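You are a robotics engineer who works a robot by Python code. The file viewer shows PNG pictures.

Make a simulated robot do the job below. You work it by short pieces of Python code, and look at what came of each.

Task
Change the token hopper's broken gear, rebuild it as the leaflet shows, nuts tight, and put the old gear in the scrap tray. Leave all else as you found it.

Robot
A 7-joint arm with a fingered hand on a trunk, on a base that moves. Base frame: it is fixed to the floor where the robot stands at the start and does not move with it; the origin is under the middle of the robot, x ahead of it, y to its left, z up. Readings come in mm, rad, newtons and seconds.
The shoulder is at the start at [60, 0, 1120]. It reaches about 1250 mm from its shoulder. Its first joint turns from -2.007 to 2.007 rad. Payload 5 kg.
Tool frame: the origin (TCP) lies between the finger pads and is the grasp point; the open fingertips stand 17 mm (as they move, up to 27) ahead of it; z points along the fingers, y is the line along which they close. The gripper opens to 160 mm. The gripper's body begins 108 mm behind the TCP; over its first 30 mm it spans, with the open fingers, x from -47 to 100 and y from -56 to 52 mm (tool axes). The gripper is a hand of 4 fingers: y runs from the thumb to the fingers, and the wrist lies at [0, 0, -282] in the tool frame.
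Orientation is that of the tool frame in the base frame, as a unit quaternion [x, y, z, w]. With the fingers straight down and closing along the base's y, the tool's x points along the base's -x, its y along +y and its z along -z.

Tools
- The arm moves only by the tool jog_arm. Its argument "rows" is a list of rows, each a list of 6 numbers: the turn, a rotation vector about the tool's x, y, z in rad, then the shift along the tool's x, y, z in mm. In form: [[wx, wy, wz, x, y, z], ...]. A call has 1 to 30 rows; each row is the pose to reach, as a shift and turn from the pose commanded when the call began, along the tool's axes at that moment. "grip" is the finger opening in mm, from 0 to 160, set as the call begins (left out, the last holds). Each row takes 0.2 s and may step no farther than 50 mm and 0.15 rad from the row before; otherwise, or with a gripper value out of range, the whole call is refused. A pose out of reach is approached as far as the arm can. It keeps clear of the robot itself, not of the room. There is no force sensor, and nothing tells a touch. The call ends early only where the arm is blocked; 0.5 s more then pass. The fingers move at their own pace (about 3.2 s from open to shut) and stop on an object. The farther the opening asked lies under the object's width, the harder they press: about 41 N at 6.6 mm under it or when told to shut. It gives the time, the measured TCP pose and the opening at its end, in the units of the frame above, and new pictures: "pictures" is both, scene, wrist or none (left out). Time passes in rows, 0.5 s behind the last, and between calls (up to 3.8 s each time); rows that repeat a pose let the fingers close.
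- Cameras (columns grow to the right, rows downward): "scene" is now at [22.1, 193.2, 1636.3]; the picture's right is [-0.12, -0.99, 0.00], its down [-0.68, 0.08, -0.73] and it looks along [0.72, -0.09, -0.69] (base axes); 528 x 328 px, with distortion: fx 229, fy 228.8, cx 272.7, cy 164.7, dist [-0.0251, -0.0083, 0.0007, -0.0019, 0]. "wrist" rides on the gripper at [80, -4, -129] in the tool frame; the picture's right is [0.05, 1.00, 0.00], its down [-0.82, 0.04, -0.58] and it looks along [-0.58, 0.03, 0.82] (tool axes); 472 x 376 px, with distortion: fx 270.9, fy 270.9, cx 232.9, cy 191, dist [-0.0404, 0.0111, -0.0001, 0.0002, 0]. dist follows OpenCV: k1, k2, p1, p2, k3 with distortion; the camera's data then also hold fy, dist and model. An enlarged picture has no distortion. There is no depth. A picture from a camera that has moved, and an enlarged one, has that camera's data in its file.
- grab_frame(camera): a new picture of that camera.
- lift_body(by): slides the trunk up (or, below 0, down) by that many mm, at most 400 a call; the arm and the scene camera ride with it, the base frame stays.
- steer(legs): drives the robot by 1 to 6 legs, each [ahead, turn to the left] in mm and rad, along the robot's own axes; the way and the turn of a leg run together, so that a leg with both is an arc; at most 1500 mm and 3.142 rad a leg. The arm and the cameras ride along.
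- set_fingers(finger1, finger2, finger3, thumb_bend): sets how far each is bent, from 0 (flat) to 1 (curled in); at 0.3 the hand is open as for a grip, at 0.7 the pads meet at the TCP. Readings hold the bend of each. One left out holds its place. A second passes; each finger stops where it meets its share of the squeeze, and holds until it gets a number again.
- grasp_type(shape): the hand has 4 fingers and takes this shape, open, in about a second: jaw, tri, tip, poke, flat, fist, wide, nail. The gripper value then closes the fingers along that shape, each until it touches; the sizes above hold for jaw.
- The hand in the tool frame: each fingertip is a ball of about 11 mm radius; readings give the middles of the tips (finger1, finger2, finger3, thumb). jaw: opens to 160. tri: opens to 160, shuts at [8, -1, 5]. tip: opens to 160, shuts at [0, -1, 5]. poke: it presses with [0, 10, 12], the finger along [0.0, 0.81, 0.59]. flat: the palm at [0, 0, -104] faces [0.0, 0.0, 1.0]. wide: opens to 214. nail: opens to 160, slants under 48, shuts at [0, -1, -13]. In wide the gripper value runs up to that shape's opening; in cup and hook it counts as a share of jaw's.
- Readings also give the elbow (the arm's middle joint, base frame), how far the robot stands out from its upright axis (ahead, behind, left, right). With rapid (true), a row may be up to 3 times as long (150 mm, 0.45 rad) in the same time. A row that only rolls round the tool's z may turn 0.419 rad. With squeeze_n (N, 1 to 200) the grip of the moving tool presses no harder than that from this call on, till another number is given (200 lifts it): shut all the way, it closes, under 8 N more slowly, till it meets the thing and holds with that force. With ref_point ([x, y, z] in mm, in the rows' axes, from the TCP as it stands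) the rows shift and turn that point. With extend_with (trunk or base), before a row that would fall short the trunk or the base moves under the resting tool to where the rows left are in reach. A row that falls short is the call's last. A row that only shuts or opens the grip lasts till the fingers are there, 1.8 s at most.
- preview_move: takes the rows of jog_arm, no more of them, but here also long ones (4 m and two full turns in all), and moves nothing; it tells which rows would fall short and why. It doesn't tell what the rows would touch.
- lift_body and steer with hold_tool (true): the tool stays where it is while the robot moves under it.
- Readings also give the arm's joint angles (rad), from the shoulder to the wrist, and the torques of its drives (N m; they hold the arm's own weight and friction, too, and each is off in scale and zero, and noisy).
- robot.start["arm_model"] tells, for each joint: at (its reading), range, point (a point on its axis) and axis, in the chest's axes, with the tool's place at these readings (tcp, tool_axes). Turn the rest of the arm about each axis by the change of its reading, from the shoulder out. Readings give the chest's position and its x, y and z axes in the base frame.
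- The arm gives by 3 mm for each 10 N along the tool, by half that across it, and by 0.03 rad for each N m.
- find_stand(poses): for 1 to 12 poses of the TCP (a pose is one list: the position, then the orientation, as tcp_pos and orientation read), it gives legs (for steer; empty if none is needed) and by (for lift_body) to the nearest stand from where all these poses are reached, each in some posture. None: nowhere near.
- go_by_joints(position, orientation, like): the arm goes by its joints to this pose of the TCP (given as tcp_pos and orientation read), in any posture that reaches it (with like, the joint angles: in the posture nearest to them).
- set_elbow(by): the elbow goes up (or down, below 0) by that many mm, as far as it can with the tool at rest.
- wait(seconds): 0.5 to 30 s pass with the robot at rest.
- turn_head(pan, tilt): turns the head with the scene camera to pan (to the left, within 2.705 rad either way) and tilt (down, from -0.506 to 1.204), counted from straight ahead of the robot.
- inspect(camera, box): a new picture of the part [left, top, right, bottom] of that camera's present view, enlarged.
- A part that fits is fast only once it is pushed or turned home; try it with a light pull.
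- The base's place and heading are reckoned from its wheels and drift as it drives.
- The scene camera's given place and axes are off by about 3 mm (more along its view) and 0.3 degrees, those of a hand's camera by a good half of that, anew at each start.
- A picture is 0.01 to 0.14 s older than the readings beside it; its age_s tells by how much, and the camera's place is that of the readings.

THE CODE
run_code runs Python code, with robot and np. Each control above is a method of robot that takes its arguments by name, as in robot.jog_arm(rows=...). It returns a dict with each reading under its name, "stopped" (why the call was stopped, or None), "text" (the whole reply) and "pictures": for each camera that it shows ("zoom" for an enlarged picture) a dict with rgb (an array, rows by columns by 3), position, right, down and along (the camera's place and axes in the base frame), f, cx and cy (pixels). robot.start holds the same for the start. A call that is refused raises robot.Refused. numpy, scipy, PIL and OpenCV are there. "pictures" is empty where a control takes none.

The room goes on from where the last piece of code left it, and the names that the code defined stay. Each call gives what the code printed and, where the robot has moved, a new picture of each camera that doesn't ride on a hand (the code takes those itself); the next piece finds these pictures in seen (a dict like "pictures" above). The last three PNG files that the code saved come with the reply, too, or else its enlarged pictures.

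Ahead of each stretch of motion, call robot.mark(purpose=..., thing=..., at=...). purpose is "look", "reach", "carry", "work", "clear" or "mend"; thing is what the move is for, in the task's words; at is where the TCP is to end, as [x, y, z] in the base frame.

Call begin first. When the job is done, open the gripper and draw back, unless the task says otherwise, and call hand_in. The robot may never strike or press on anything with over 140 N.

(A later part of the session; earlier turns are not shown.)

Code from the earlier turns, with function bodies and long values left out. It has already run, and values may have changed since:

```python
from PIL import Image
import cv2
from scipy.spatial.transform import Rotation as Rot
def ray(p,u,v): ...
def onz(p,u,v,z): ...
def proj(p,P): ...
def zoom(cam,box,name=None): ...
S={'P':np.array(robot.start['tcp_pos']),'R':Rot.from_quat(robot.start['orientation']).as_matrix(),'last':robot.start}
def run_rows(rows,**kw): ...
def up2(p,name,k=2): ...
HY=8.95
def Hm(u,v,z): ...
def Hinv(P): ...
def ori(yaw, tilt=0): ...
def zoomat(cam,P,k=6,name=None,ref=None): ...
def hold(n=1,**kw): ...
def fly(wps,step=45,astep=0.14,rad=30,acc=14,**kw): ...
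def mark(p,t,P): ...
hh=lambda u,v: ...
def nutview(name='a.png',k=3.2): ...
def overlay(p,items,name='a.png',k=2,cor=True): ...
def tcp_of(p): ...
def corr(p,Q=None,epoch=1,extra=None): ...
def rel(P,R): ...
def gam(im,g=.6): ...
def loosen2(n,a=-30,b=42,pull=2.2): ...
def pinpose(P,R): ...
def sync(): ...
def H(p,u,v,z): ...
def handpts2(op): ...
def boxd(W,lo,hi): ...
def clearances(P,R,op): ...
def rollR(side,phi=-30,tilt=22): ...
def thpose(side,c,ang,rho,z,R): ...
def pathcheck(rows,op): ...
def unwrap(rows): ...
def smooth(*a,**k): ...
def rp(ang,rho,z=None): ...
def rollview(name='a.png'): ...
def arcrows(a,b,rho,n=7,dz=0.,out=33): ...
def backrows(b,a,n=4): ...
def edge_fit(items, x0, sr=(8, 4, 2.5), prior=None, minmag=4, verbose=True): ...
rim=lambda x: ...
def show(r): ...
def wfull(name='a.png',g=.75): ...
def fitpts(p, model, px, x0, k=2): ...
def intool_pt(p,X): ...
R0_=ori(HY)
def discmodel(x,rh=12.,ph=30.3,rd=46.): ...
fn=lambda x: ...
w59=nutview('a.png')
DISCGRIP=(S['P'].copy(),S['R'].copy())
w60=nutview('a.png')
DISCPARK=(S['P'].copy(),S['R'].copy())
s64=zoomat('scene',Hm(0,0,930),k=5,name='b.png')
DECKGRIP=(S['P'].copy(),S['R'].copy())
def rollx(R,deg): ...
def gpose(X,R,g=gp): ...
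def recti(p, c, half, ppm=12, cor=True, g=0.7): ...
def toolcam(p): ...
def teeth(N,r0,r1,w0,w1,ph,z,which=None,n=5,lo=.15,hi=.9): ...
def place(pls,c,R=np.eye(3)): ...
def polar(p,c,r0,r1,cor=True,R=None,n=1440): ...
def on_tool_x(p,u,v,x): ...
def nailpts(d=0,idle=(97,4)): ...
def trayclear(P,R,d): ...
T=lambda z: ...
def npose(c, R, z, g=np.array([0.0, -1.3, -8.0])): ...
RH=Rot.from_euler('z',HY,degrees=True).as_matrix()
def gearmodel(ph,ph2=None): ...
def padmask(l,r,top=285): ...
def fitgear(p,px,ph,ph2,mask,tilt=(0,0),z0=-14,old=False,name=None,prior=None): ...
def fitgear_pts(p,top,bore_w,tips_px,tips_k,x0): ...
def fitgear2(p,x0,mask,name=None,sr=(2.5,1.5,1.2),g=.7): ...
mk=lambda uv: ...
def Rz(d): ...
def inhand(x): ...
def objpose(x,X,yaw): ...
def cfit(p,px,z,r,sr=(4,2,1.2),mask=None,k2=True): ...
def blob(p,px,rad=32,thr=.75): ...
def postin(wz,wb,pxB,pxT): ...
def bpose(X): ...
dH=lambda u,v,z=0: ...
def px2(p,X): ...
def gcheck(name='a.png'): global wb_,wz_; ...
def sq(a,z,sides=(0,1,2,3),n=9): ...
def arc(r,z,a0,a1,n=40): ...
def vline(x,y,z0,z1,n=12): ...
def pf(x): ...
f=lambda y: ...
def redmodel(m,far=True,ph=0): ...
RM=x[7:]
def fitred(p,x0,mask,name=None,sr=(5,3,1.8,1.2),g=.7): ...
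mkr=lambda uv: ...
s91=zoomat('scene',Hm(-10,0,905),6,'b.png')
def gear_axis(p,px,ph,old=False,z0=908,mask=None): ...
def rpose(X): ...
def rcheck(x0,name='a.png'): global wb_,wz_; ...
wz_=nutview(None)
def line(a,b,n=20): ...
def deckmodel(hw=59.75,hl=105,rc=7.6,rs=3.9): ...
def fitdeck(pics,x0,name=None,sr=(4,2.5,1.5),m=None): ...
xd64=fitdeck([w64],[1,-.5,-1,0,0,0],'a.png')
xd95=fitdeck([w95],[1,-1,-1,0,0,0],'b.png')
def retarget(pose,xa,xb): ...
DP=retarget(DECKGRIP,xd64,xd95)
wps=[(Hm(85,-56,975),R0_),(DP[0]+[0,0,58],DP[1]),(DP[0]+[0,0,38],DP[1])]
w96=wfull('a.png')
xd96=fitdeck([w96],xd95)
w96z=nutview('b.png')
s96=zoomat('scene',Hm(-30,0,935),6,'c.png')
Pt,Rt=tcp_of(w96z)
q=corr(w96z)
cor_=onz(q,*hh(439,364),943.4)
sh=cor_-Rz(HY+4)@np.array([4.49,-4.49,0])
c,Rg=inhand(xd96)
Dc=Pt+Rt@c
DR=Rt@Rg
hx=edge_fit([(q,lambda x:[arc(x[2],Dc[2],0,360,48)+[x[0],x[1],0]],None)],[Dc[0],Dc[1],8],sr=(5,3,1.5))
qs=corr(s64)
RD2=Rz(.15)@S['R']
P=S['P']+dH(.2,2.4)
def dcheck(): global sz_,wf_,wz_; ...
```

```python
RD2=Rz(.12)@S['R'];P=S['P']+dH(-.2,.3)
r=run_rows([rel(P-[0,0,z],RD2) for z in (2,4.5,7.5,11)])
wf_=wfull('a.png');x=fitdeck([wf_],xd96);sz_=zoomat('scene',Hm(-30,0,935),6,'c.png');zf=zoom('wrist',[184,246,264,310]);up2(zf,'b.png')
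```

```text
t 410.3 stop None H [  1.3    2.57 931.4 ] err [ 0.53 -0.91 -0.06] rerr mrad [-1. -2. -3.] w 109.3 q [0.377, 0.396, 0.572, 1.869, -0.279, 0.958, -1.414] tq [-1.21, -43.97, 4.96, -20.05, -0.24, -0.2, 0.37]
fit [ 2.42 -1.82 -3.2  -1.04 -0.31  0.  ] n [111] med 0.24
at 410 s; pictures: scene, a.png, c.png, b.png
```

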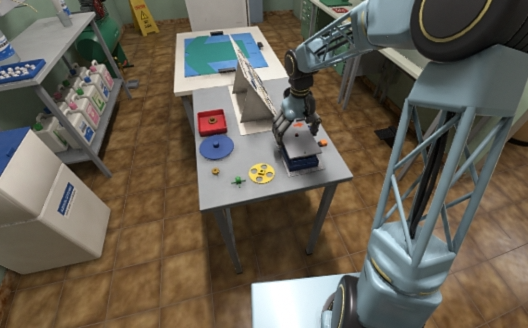

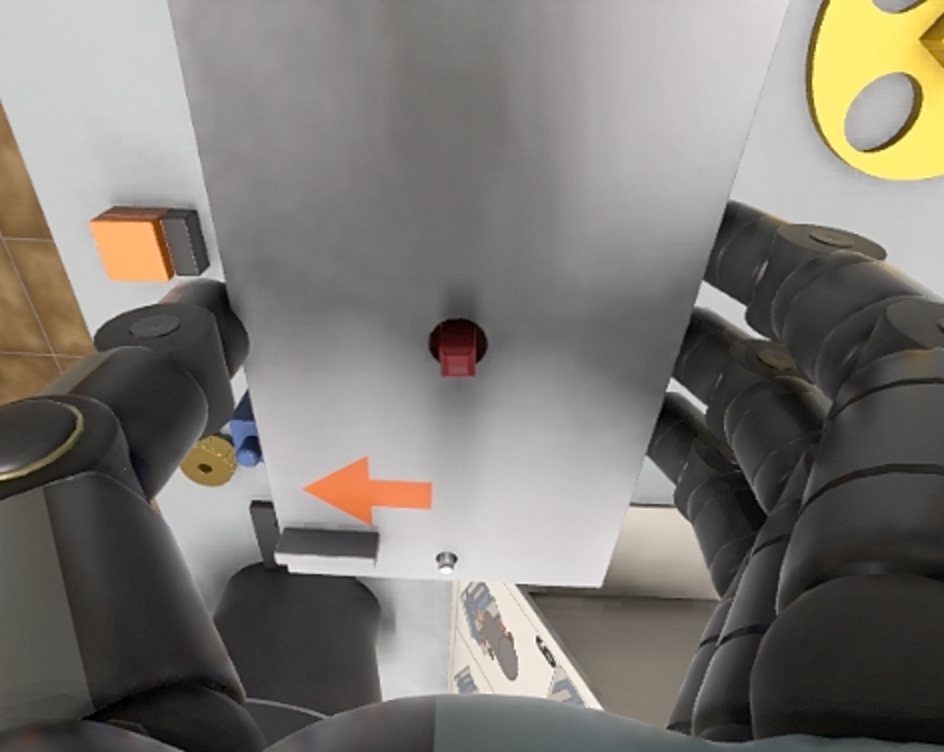

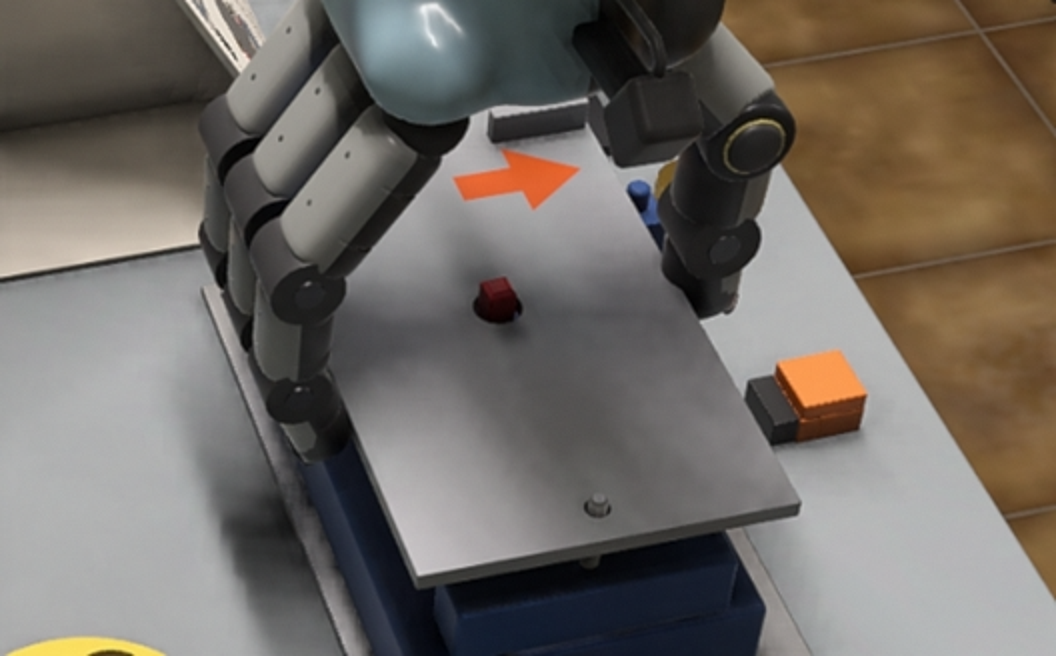

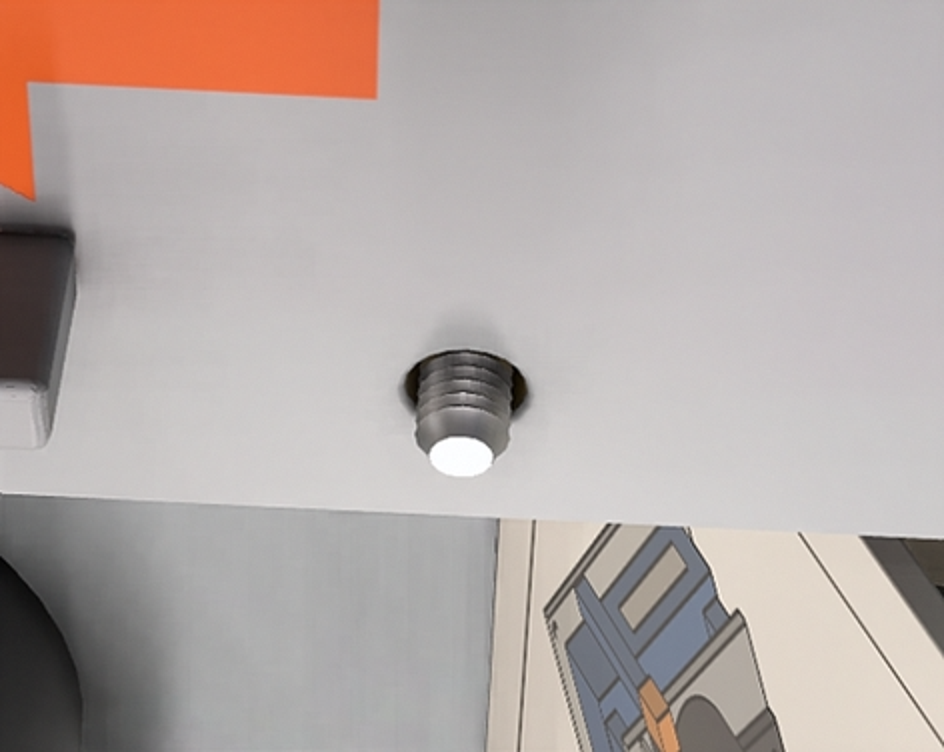

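```python
P=S['P'].copy()
r=run_rows([rel(P-[0,0,z],RD2) for z in (3,8,13,16.5,18.3)])
wf_=wfull('a.png');x=fitdeck([wf_],xd96);sz_=zoomat('scene',Hm(-30,0,920),6,'c.png');w97z=nutview('b.png')
```

```text
t 411.6 stop None H [  1.66   2.31 912.8 ] err [ 0.93 -1.11 -0.36] rerr mrad [-1. -2. -3.] w 109.4 q [0.368, 0.415, 0.564, 1.887, -0.295, 0.923, -1.4] tq [-0.63, -44.14, 4.33, -17.25, -0.48, 0.19, 0.36]
fit [ 2.36 -1.85 -3.17 -0.95 -0.34 -0.03] n [112] med 0.24
at 412 s; pictures: scene, a.png, c.png, b.png
```

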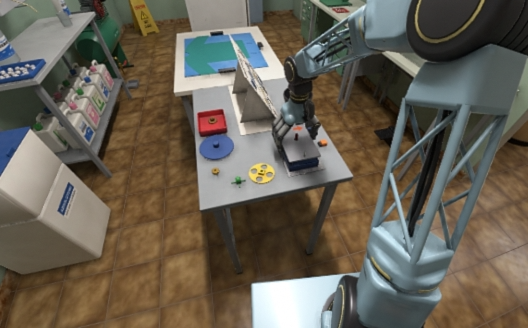

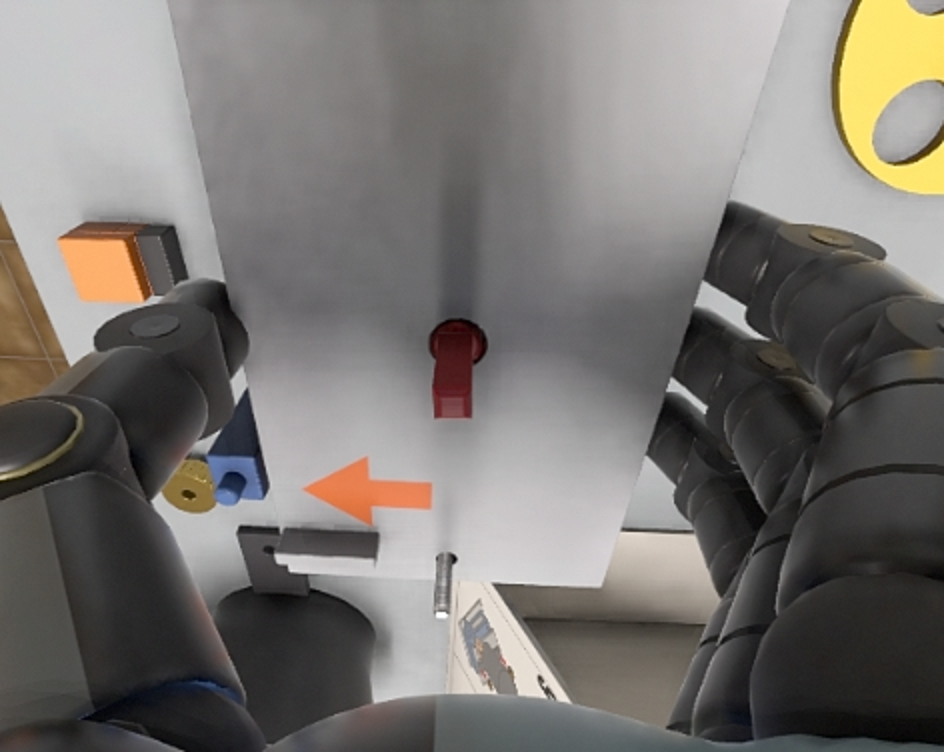

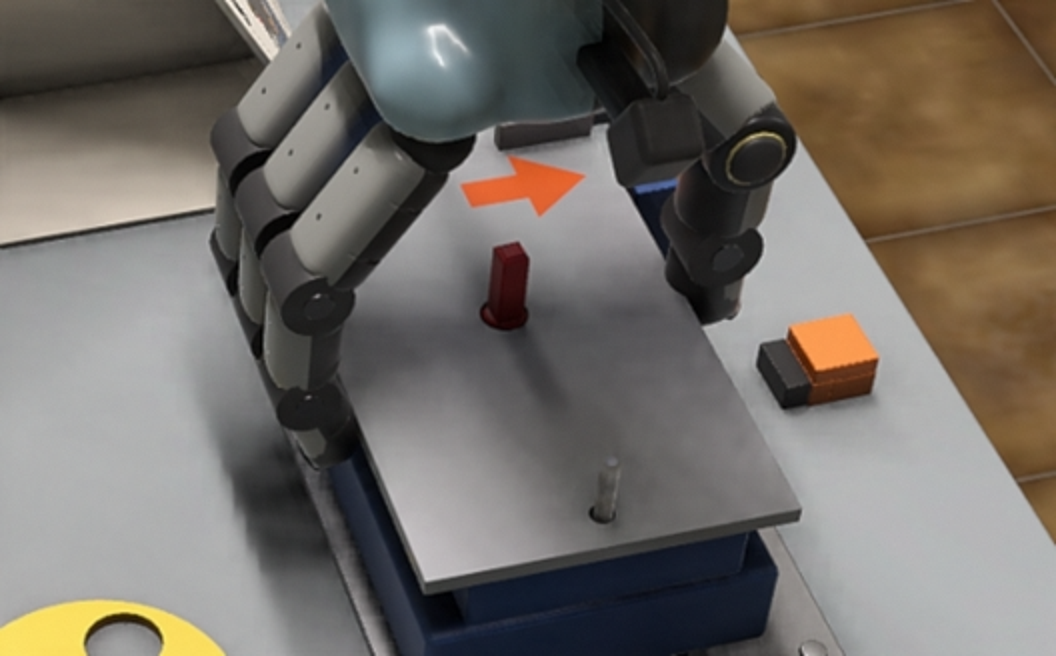

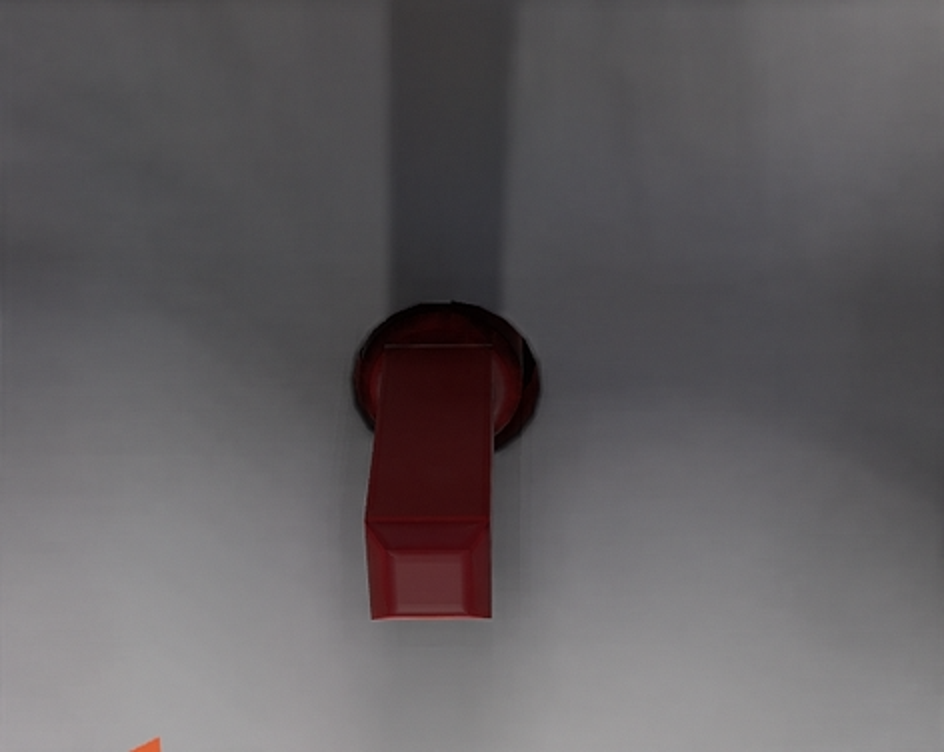

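```python
r=run_rows([rel(S['P']+dH(0,-.5,-.9),S['R'])])
P=S['P'].copy();mark('clear','deck plate',P+[0,0,58])
r=run_rows([rel(P+[0,0,z],S['R']) for z in (0,.4,.8,1.5,8,24,44,58)],grip=136)
w98=wfull('a.png')
r=robot.grasp_type(shape='nail');S['last']=r
RDP=DISCPARK[1];mark('reach','yellow disc',DISCPARK[0])
wps=[(Hm(-55,120,965),rollx(ori(HY-22),-3)),(DISCPARK[0]+[0,0,75],RDP),(DISCPARK[0]+[0,0,34],RDP)]
r=fly(wps,24,.08,35,7,grip=31,squeeze_n=12)
print(np.array(r['fingertips']))
w99z=nutview('b.png');w99=wfull('c.png')
```

```text
t 411.9 stop None H [  1.63   2.11 912.7 ] err [ 0.85 -0.82  0.44] rerr mrad [-3. -4. -3.] w 109.3 q [0.368, 0.415, 0.564, 1.887, -0.295, 0.923, -1.4] tq [-2.42, -40.11, 3.89, -16.76, -0.18, -0.24, 0.55]
t 415.2 stop None H [  1.02   3.33 970.5 ] err [0.05 0.28 0.24] rerr mrad [-1. -4. -3.] w 136.2 q [0.391, 0.354, 0.585, 1.831, -0.244, 1.03, -1.443] tq [-1.93, -40.6, 4.41, -20.34, -0.23, -0.11, 0.29]
t 419.0 stop None H [-80.3  155.27 887.5 ] err [-0.01 -1.76 -0.8 ] rerr mrad [0. 4. 0.] w 32.0 q [0.162, 0.291, 0.557, 2.126, -0.15, 0.726, -0.731] tq [-0.87, -35.0, 2.91, -17.65, -0.05, -0.22, 0.22]
[[ 30.3 123.2 -14.3]
 [ -0.5  26.3 -10.3]
 [-30.3 123.2 -15.1]
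 [ -0.6 -30.4 -13.9]]
at 419 s; pictures: scene, a.png, b.png, c.png
```

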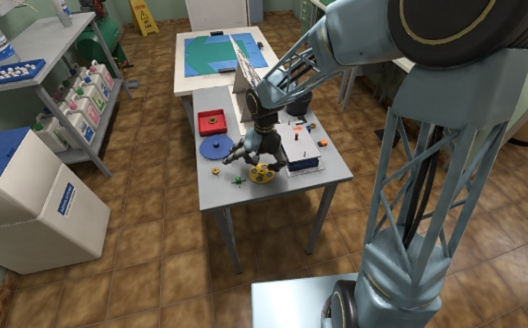

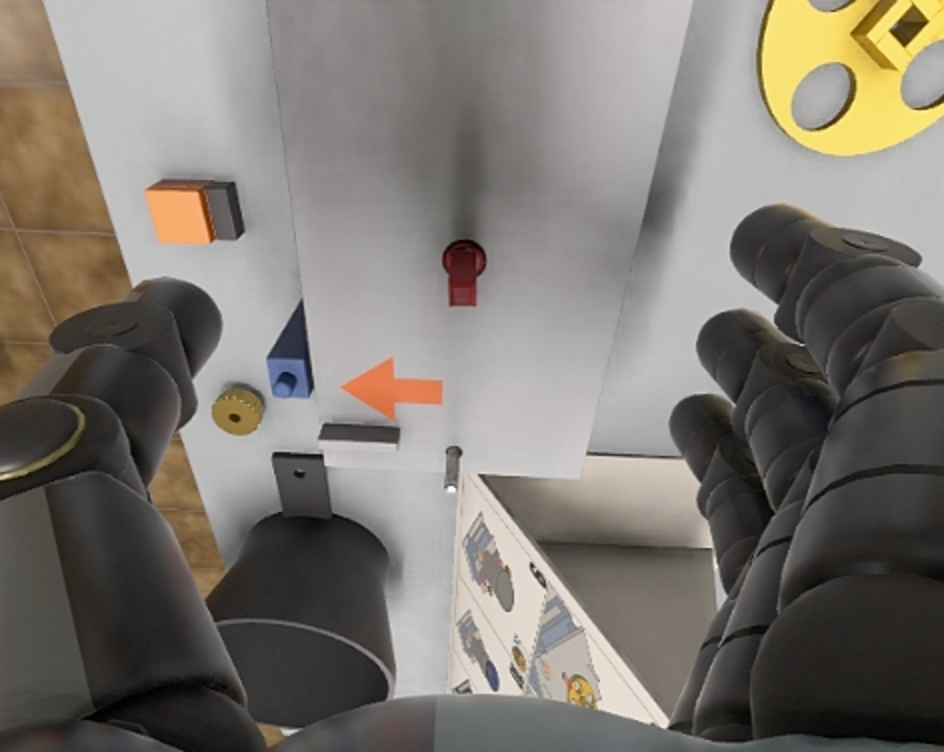

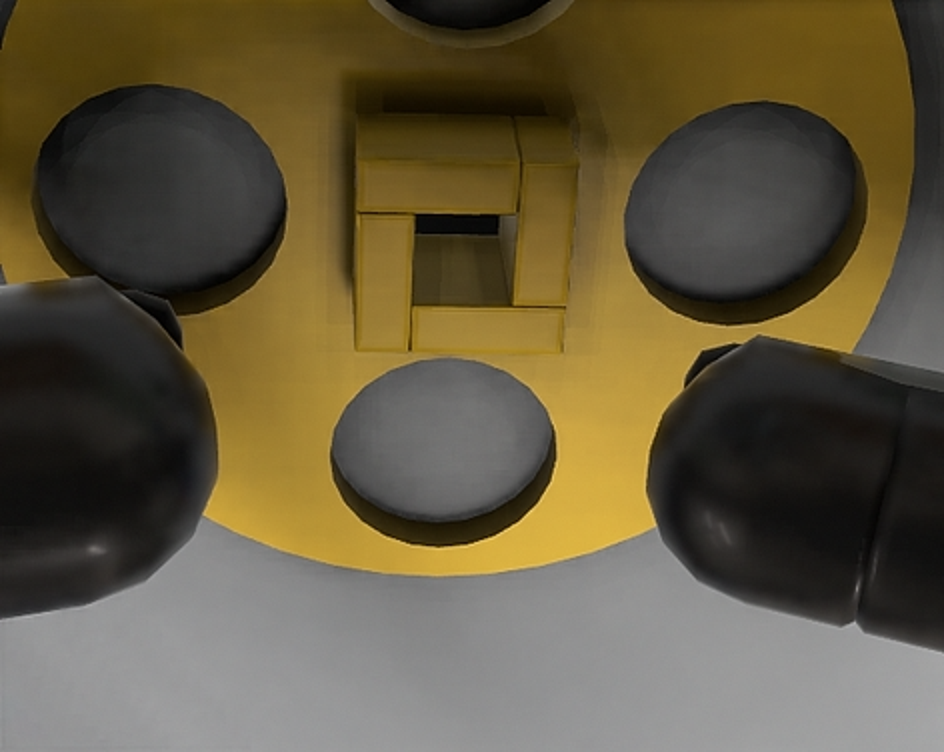

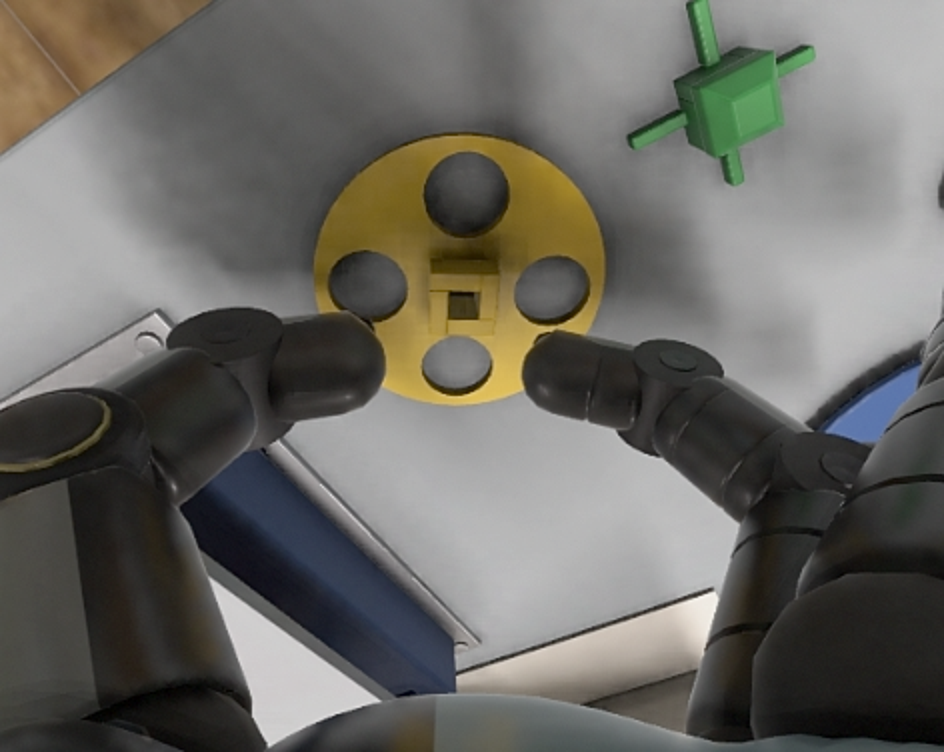

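```python
def dmodel(m):
    a,b,h=m
    pl=[arc(47.14,0,0,360,120)]+[arc(12.73,0,0,360,36)+30.28*np.array([np.cos(t),np.sin(t),0]) for t in np.arange(4)*np.pi/2]
    return pl+sq(a,h)+sq(b,h)+sq(a,0,(0,))
def fitdisc(p,x0,mask,name=None,sr=(5,3,1.8,1.2),free=False,g=.7,prior=None):
    global DM
    q=toolcam(p)
    def mod(x):
        c,Rg=inhand(x[:6]);return place(dmodel(x[6:] if free else DM),c,Rg)
    x=edge_fit([(q,mod,mask)],list(x0)+(list(DM) if free else []),sr=sr,prior=(prior or [9]*6)+([2]*3 if free else []),minmag=2.5)
    if free: DM=x[6:]
    if name:
        im=np.array(Image.fromarray(gam(p['rgb'],g)).resize((944,752),Image.BICUBIC))
        for pl in mod(x): cv2.polylines(im,[np.round(((proj(q,pl)+.5)*2-.5)*8).astype(np.int32)],False,(255,0,0),1,cv2.LINE_AA,3)
        Image.fromarray(im).save(name)
    return x[:6]
DM=np.array([10.5,5.0,10.4])
q=toolcam(w99z);o,d=ray(q,*hh(463,260));c=o+d*(22-o[2])/d[2];print(c)
xk=fitdisc(w99z,[c[0],c[1]-.7,32.4,4,0,0],padmask(225,640,270),'a.png',free=True)
mkd=lambda uv:((uv[:,0]*2>352)&(uv[:,0]*2<545))|(uv[:,1]*2<292)|(uv[:,1]*2>650)|((uv[:,1]*2>560)&(uv[:,0]*2>312)&(uv[:,0]*2<580))
xk59=fitdisc(w59,[0,-1.3,-.6,0,0,0],mkd,'b.png');xk60=fitdisc(w60,xk59,mkd)
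```

```text
[ 0.71 -0.13 22.  ]
fit [ 0.35 -0.8  33.5   3.78 -0.23 -0.07 10.5   5.05 11.17] n [205] med 0.25
fit [ 0.81 -1.04 -1.47 -0.84 -0.18  0.35] n [115] med 0.27
fit [ 0.59 -0.92 -0.86 -2.56 -0.51  0.36] n [119] med 0.26
at 419 s; pictures: a.png, b.png
```

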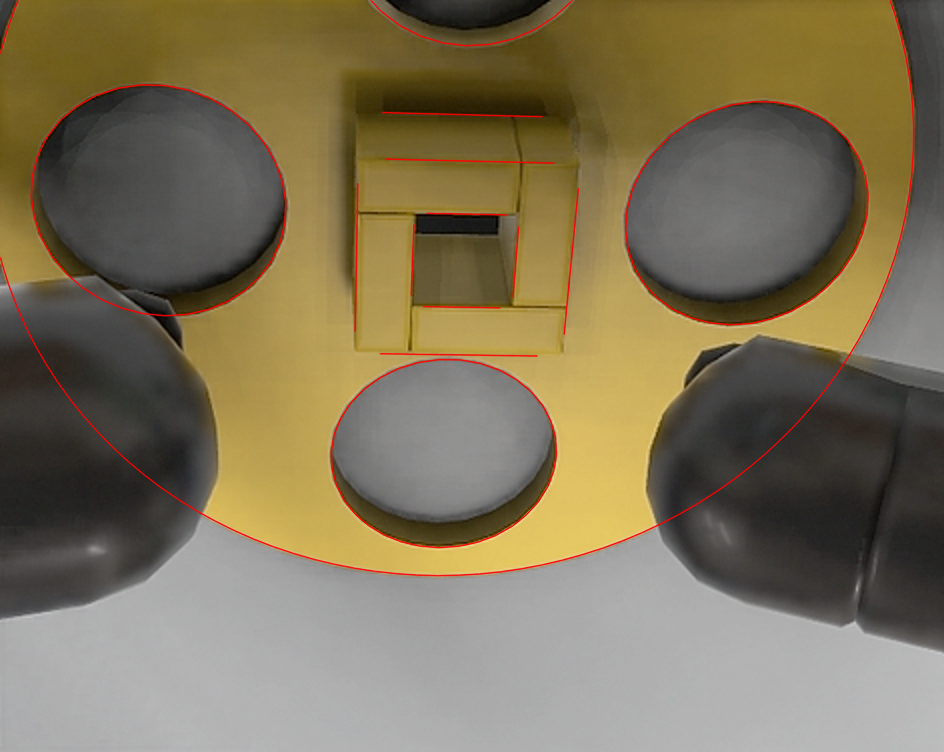

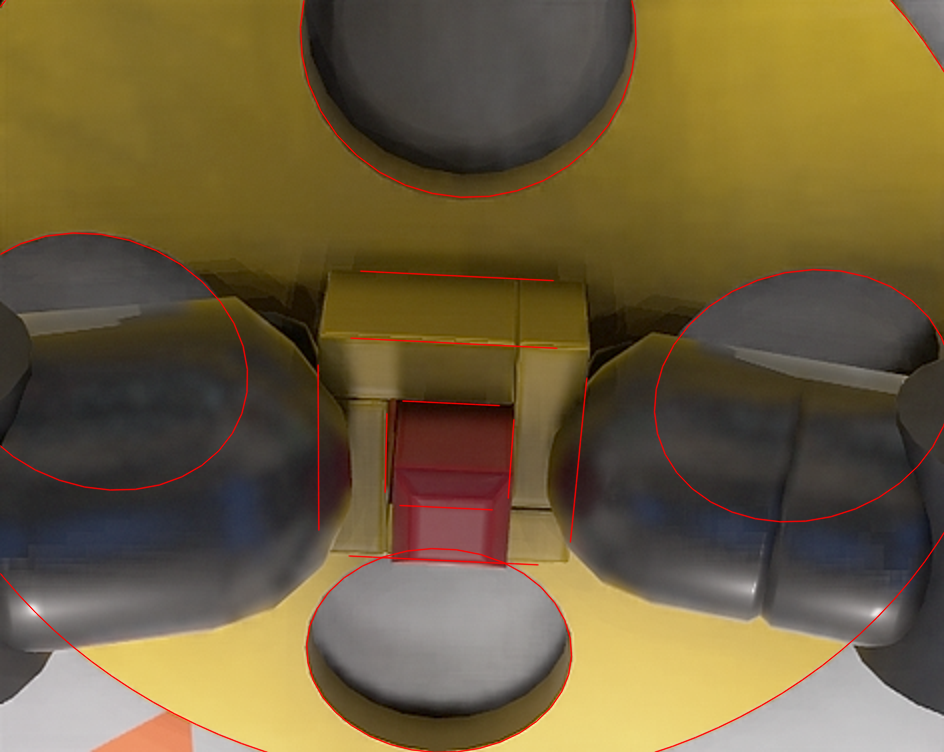

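```python
P=S['P']+RDP@np.array([.1,2.7,0]);P[2]=S['P'][2]
r=run_rows([rel(P-[0,0,z],RDP) for z in (7,17,26,31,33.2)])
w100z=nutview(None);xk=fitdisc(w100z,[.3,-1.4,.3,3.8,0,0],padmask(240,640,270),'a.png');print(np.array(r['fingertips']))
```

```text
t 420.4 stop None H [-78.98 158.9  855.4 ] err [-0.16 -0.51  0.3 ] rerr mrad [-0.  3.  0.] w 31.6 q [0.15, 0.351, 0.557, 2.145, -0.213, 0.66, -0.675] tq [-0.25, -36.67, 3.28, -14.49, -0.2, -0.28, 0.26]
fit [ 0.73 -1.69 -0.15  3.86 -0.2  -0.19] n [142] med 0.26
[[ 30.4 124.8 -15.6]
 [ -0.5  26.3 -10.3]
 [-29.9 124.9 -14.7]
 [ -0.2 -29.4 -13.8]]
at 420 s; pictures: scene, a.png
```

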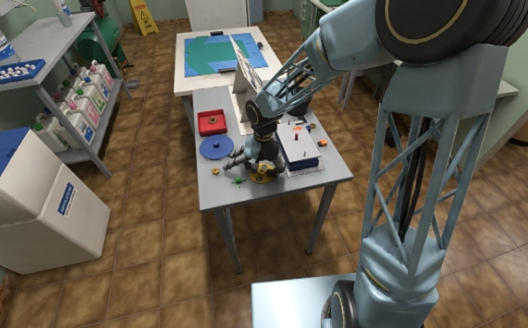

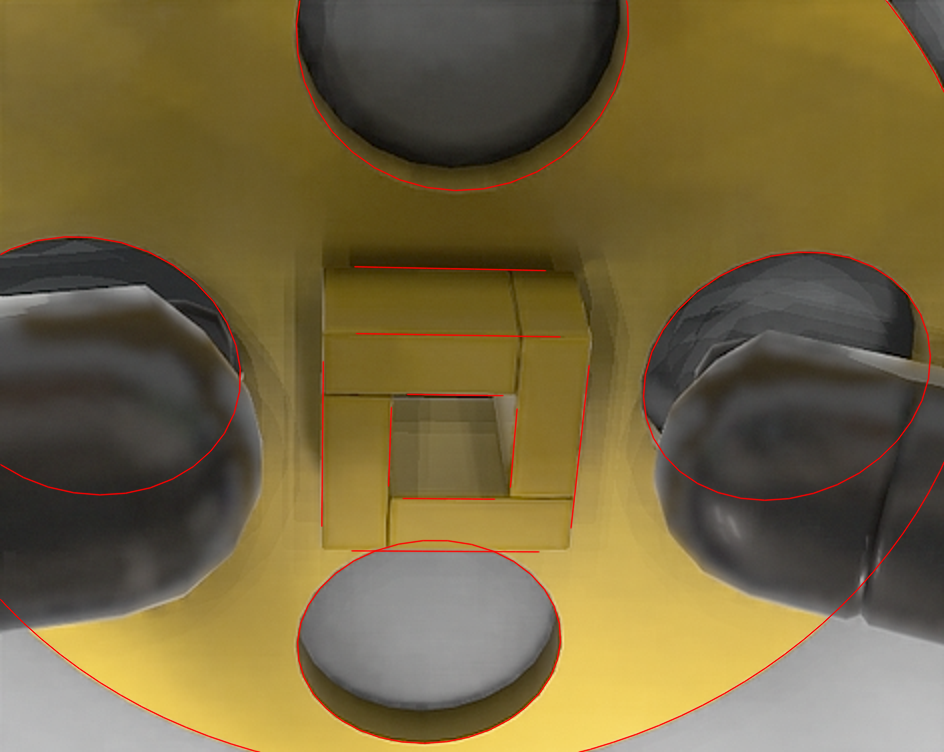

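```python
r=hold(1,grip=0,squeeze_n=12)
print(np.array(r['fingertips']))
w101z=nutview(None);xk=fitdisc(w101z,xk,mkd,'a.png')
if 12<r['gripper_width']<21:
    P=S['P'].copy();mark('carry','yellow disc',DISCGRIP[0])
    r=run_rows([rel(P+[0,0,z],RDP) for z in (3,9,17,25)])
    w102z=nutview('b.png');print(np.array(r['fingertips']))
```

```text
t 421.9 stop None H [-79.05 158.51 855.4 ] err [-0.16 -0.91  0.3 ] rerr mrad [-0.  3.  0.] w 15.4 q [0.15, 0.351, 0.555, 2.145, -0.213, 0.66, -0.675] tq [-1.48, -36.21, 3.57, -16.2, -0.34, -0.29, 0.26]
[[ 30.6 111.7  -5.3]
 [  0.3  15.7 -11.9]
 [-30.1 111.8  -5.7]
 [ -0.3 -22.7 -15.3]]
fit [ 0.76 -2.82 -0.9   4.65 -0.56 -0.64] n [118] med 0.26
t 423.2 stop None H [-78.45 158.41 880.1 ] err [ 0.44 -0.91  0.  ] rerr mrad [-0.  3.  0.] w 14.9 q [0.171, 0.311, 0.576, 2.129, -0.178, 0.71, -0.705] tq [-1.91, -35.31, 4.1, -16.76, -0.13, -0.15, 0.19]
[[ 29.9  96.5   2.9]
 [  0.3  15.7 -11.9]
 [-30.6  95.4   4.1]
 [ -0.5 -22.6 -13.8]]
at 423 s; pictures: scene, a.png, b.png
```

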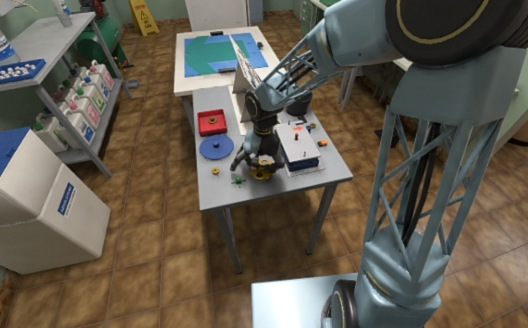

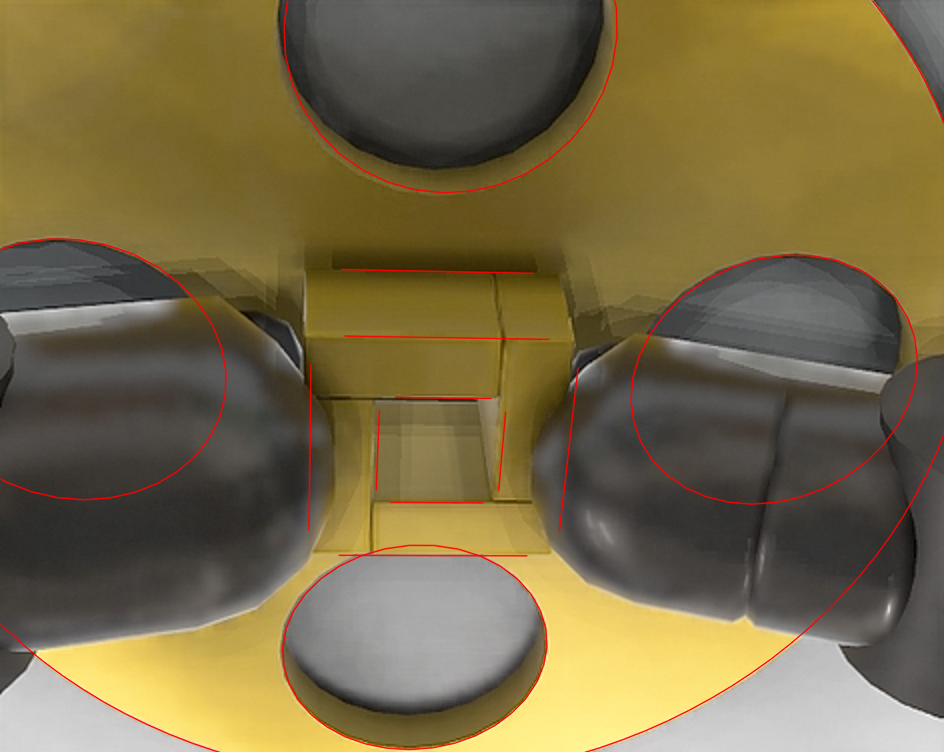

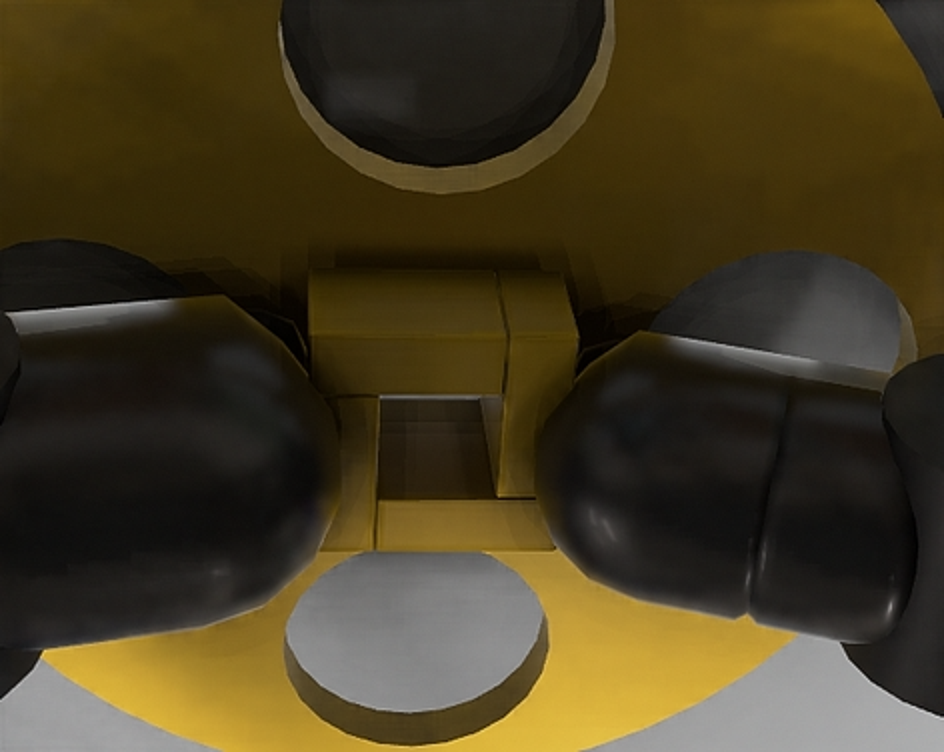

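```python
def fitdisc2(x0,name='a.png',sr=(4,2.5,1.5,1.2)):
    global wz_,wf_
    wz_=nutview(None);wf_=zoom('wrist',[112,20,352,211])
    q1=toolcam(wz_);q2=toolcam(wf_)
    def mod(x):
        c,Rg=inhand(x);return place(dmodel(DM),c,Rg)
    def mod2(x):
        c,Rg=inhand(x);return place([arc(47.14,0,115,245,60),arc(12.73,0,0,360,36)+[-30.28,0,0]],c,Rg)
    x=edge_fit([(q1,mod,mkd),(q2,mod2,None)],x0,sr=sr,prior=[9]*6,minmag=2.5)
    if name:
        im=np.array(Image.fromarray(gam(wz_['rgb'],.6)).resize((944,752),Image.BICUBIC))
        for pl in mod(x): cv2.polylines(im,[np.round(((proj(q1,pl)+.5)*2-.5)*8).astype(np.int32)],False,(255,0,0),1,cv2.LINE_AA,3)
        Image.fromarray(im).save(name)
    return x
xk=fitdisc2([.7,-2.8,-.4,4.5,-.3,-.6])
PS=Hm(-1.0,2.3,921)
A=objpose(xk,PS+[0,0,33],4);print(Hinv(A[0]))
if abs(xk[3]-4)<3:
    wps=[(S['P']+[0,0,78],RDP),(A[0]+dH(-15,40,8),A[1]),(A[0]+[0,0,6],A[1]),A]
    r=fly(wps,32,.1,20,8)
    xk2=fitdisc2(xk,'b.png');w103z=wz_;w103=wfull(None);s103=zoomat('scene',Hm(-10,0,935),6,'c.png')
```

```text
fit [ 1.06 -2.9  -1.07  4.64 -0.05 -0.25] n [129, 88] med 0.24
[ -0.17   5.35 953.16]
t 426.2 stop None H [  0.08   3.79 954.2 ] err [ 0.51 -1.5   1.04] rerr mrad [-5.  3.  2.] w 14.9 q [0.452, 0.386, 0.618, 1.843, -0.171, 1.0, -1.59] tq [-2.01, -42.89, 5.82, -18.78, 0.01, -0.24, 0.26]
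fit [ 0.96 -2.89 -0.8   4.88 -0.31 -0.23] n [130, 94] med 0.22
at 426 s; pictures: scene, a.png, b.png, c.png
```

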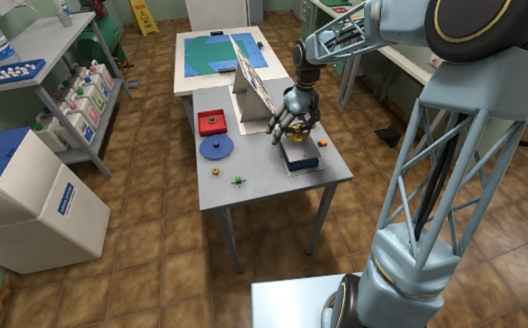

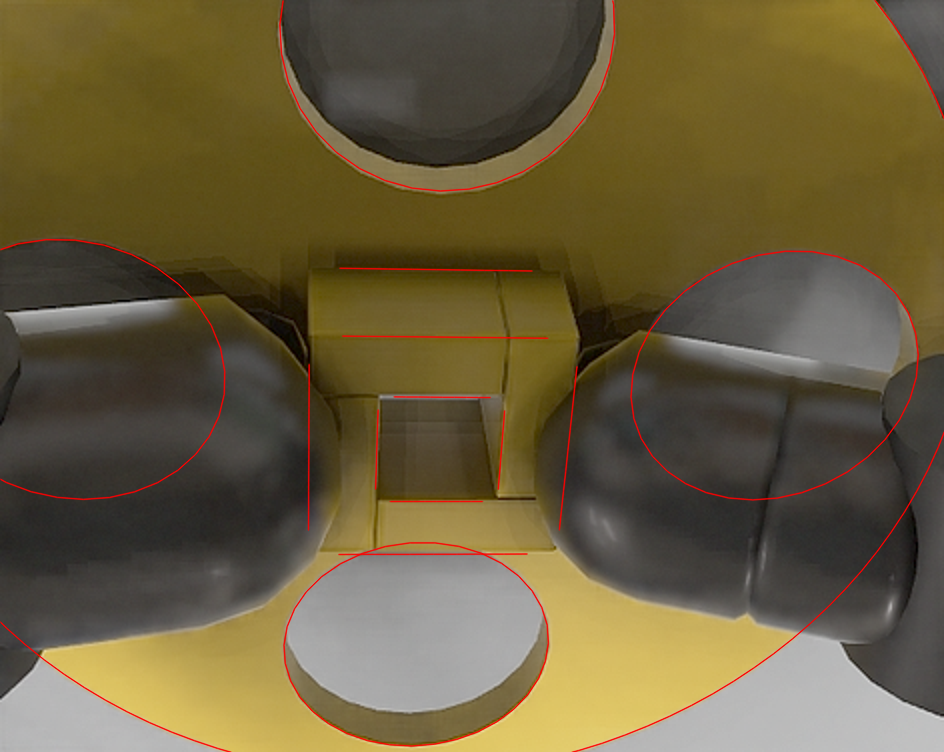

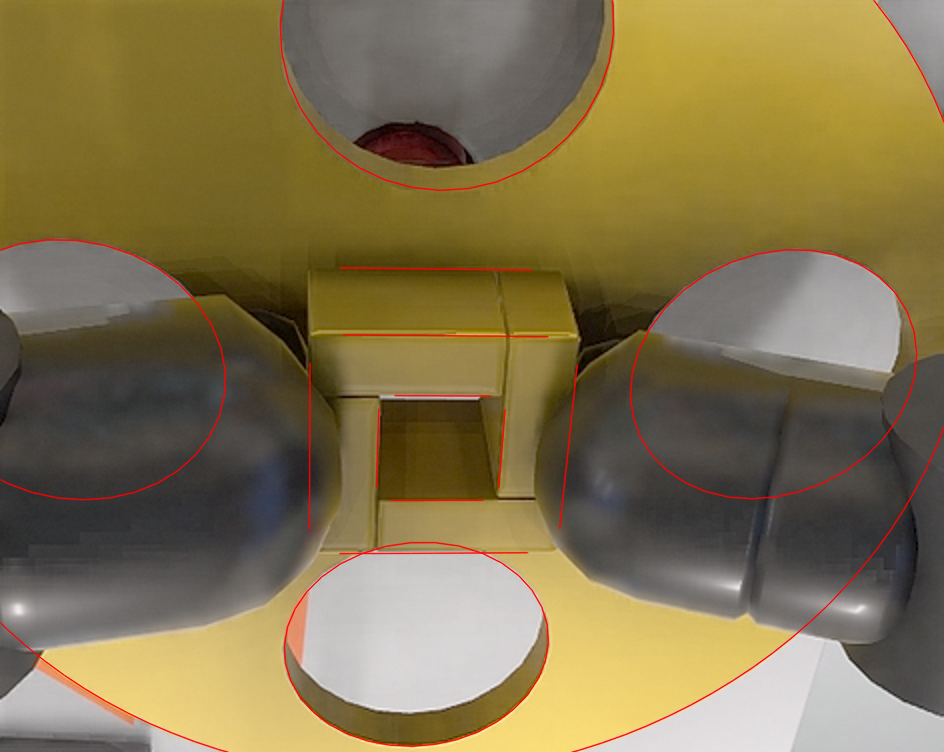

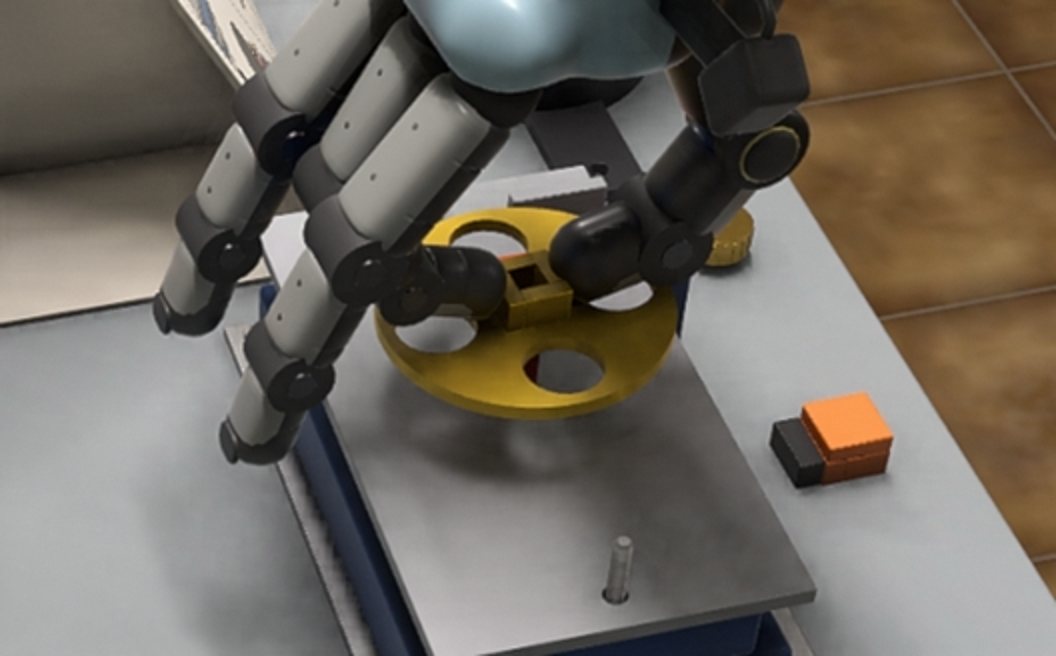

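```python
up2(w103,'a.png');w103h=zoom('wrist',[200,110,260,158]);Image.fromarray(gam(w103h['rgb'],.6)).resize((944,752),Image.BICUBIC).save('b.png')
# shaft against deck hole after release
q=corr(w98);Pt,Rt=tcp_of(w98)
def dk(x): return place([line((-70,-59.75,0),(25,-59.75,0)),line((-70,59.75,0),(100,59.75,0)),line((105,-15,0),(105,55,0)),arc(7.96,0,60,300,24)],x[:3],Rz(HY+x[3]))
y=edge_fit([(q,dk,None)],list(Hm(-1.5,0,916))+[0],sr=(5,3,1.5));print(Hinv(y[:3]))
y2=edge_fit([(q,lambda x:place(sq(RM[4],RM[5])+sq(RM[2],RM[3])+sq(RM[2],RM[6],(0,))+[vline(-RM[2],-RM[2],16,38),vline(-RM[2],RM[2],16,38)],np.r_[x[:2],y[2]-11.8],Rz(HY+x[2])),None)],list(y[:2])+[4],sr=(2,1.5,1.2));print(Hinv(np.r_[y2[:2],0])-Hinv(y[:3]))
Pt,Rt=tcp_of(w97z);q=corr(w97z);c,Rg=inhand(xd96);zD=(Pt+Rt@c)[2]
hx=edge_fit([(q,lambda x:[arc(7.96,zD,50,310,48)@RH.T+[x[0],x[1],0]],None)],(Pt+Rt@c)[:2]+.5,sr=(4,3,1.5))
c0=onz(q,*hh(430,585),zD+29)
y3=edge_fit([(q,lambda x:place(sq(RM[4],RM[5])+sq(RM[2],RM[3])+sq(RM[2],RM[6],(0,))+[vline(-RM[2],-RM[2],16,38),vline(-RM[2],RM[2],16,38)],x[:3],Rz(HY+x[3])),None)],list(c0[:2])+[zD-11.8,4],sr=(5,3,1.5,1.2));print('w97 shaft-hole',Hinv(y3[:3])-Hinv(np.r_[hx,zD]))
```

```text
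fit [519.52  41.89 916.32  -0.24] n [83] med 0.24
[ -0.85   0.48 916.32]
fit [519.23  41.79   4.14] n [78] med 0.28
[  -0.31   -0.05 -916.32]
fit [518.46  41.52] n [48] med 0.27
fit [518.51  41.07 903.31   4.29] n [81] med 0.26
w97 shaft-hole [ -0.02  -0.45 -13.14]
at 426 s; pictures: a.png, b.png
```

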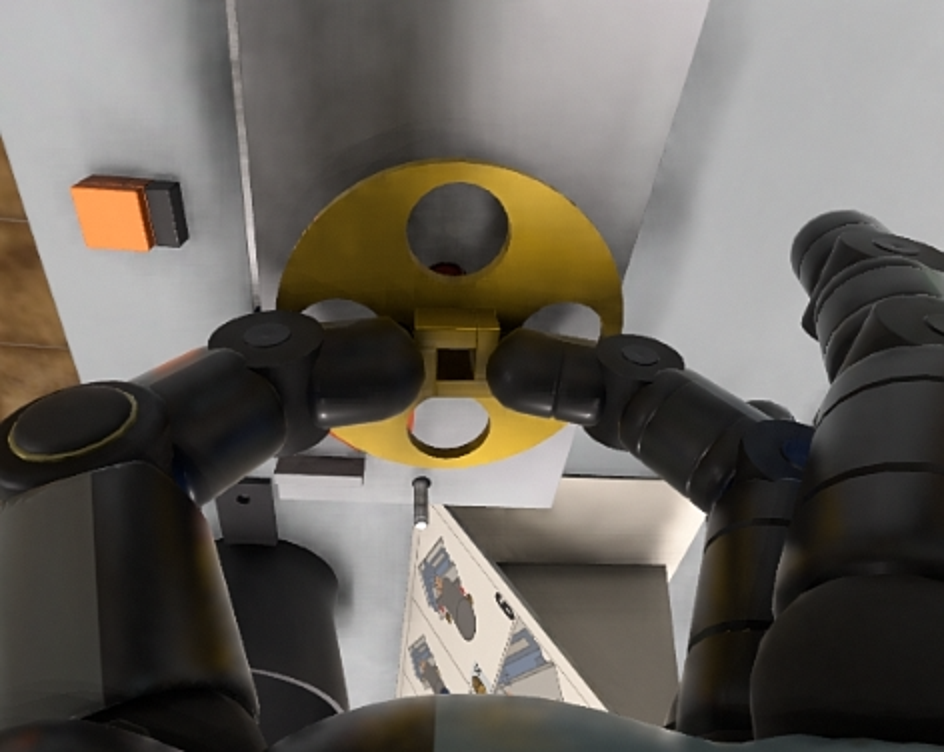

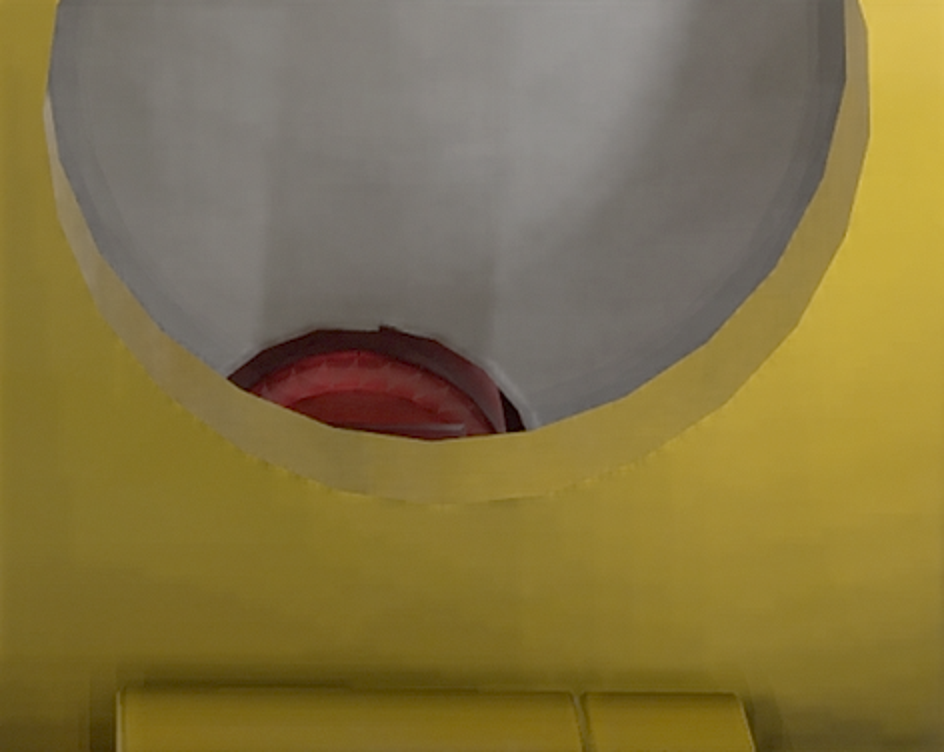

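```python
def deckin(wf,wh,y0=None):
    q=corr(wf)
    def dk(x): return place([line((-70,-59.75,0),(-25,-59.75,0)),line((-70,59.75,0),(-15,59.75,0)),line((70,59.75,0),(100,59.75,0),10),line((105,5,0),(105,55,0))],x[:3],Rz(HY+x[3]))
    it=[(q,dk,None),(corr(wh),lambda x:place([arc(7.96,0,135,230,24)],x[:3],Rz(HY+x[3])),None)]
    return edge_fit(it,y0 if y0 is not None else list(Hm(-1.2,0.3,916.3))+[-.2],sr=(8,4,2,1.5))
y=deckin(w103,w103h);print('deck',Hinv(y[:3]),y[3])
shc=onz(corr(w103h),*hh(463,427),y[2]+1.8)-Rz(HY+4.1)@np.array([-4.49,4.49,0]);print('shaft',Hinv(shc))
Pt,Rt=tcp_of(w103z);c,Rg=inhand(xk2);kb=c+Rg@[0,0,-5];print('disc bottom',Hinv(Pt+Rt@kb),'rot',Rot.from_matrix(RH.T@Rt@Rg).as_rotvec(degrees=True))
overlay(w103h,[(arc(7.96,0,0,360)+y[:3],(0,255,0))],'b.png')
```

```text
fit [518.96  40.69 917.13   0.29] n [69, 22] med 0.28
deck [ -1.6   -0.61 917.13] 0.28985486166328345
shaft [ -1.52  -0.87 918.93]
disc bottom [ -1.74  -0.21 949.22] rot [-0.52 -0.19  4.07]
at 426 s; pictures: b.png
```

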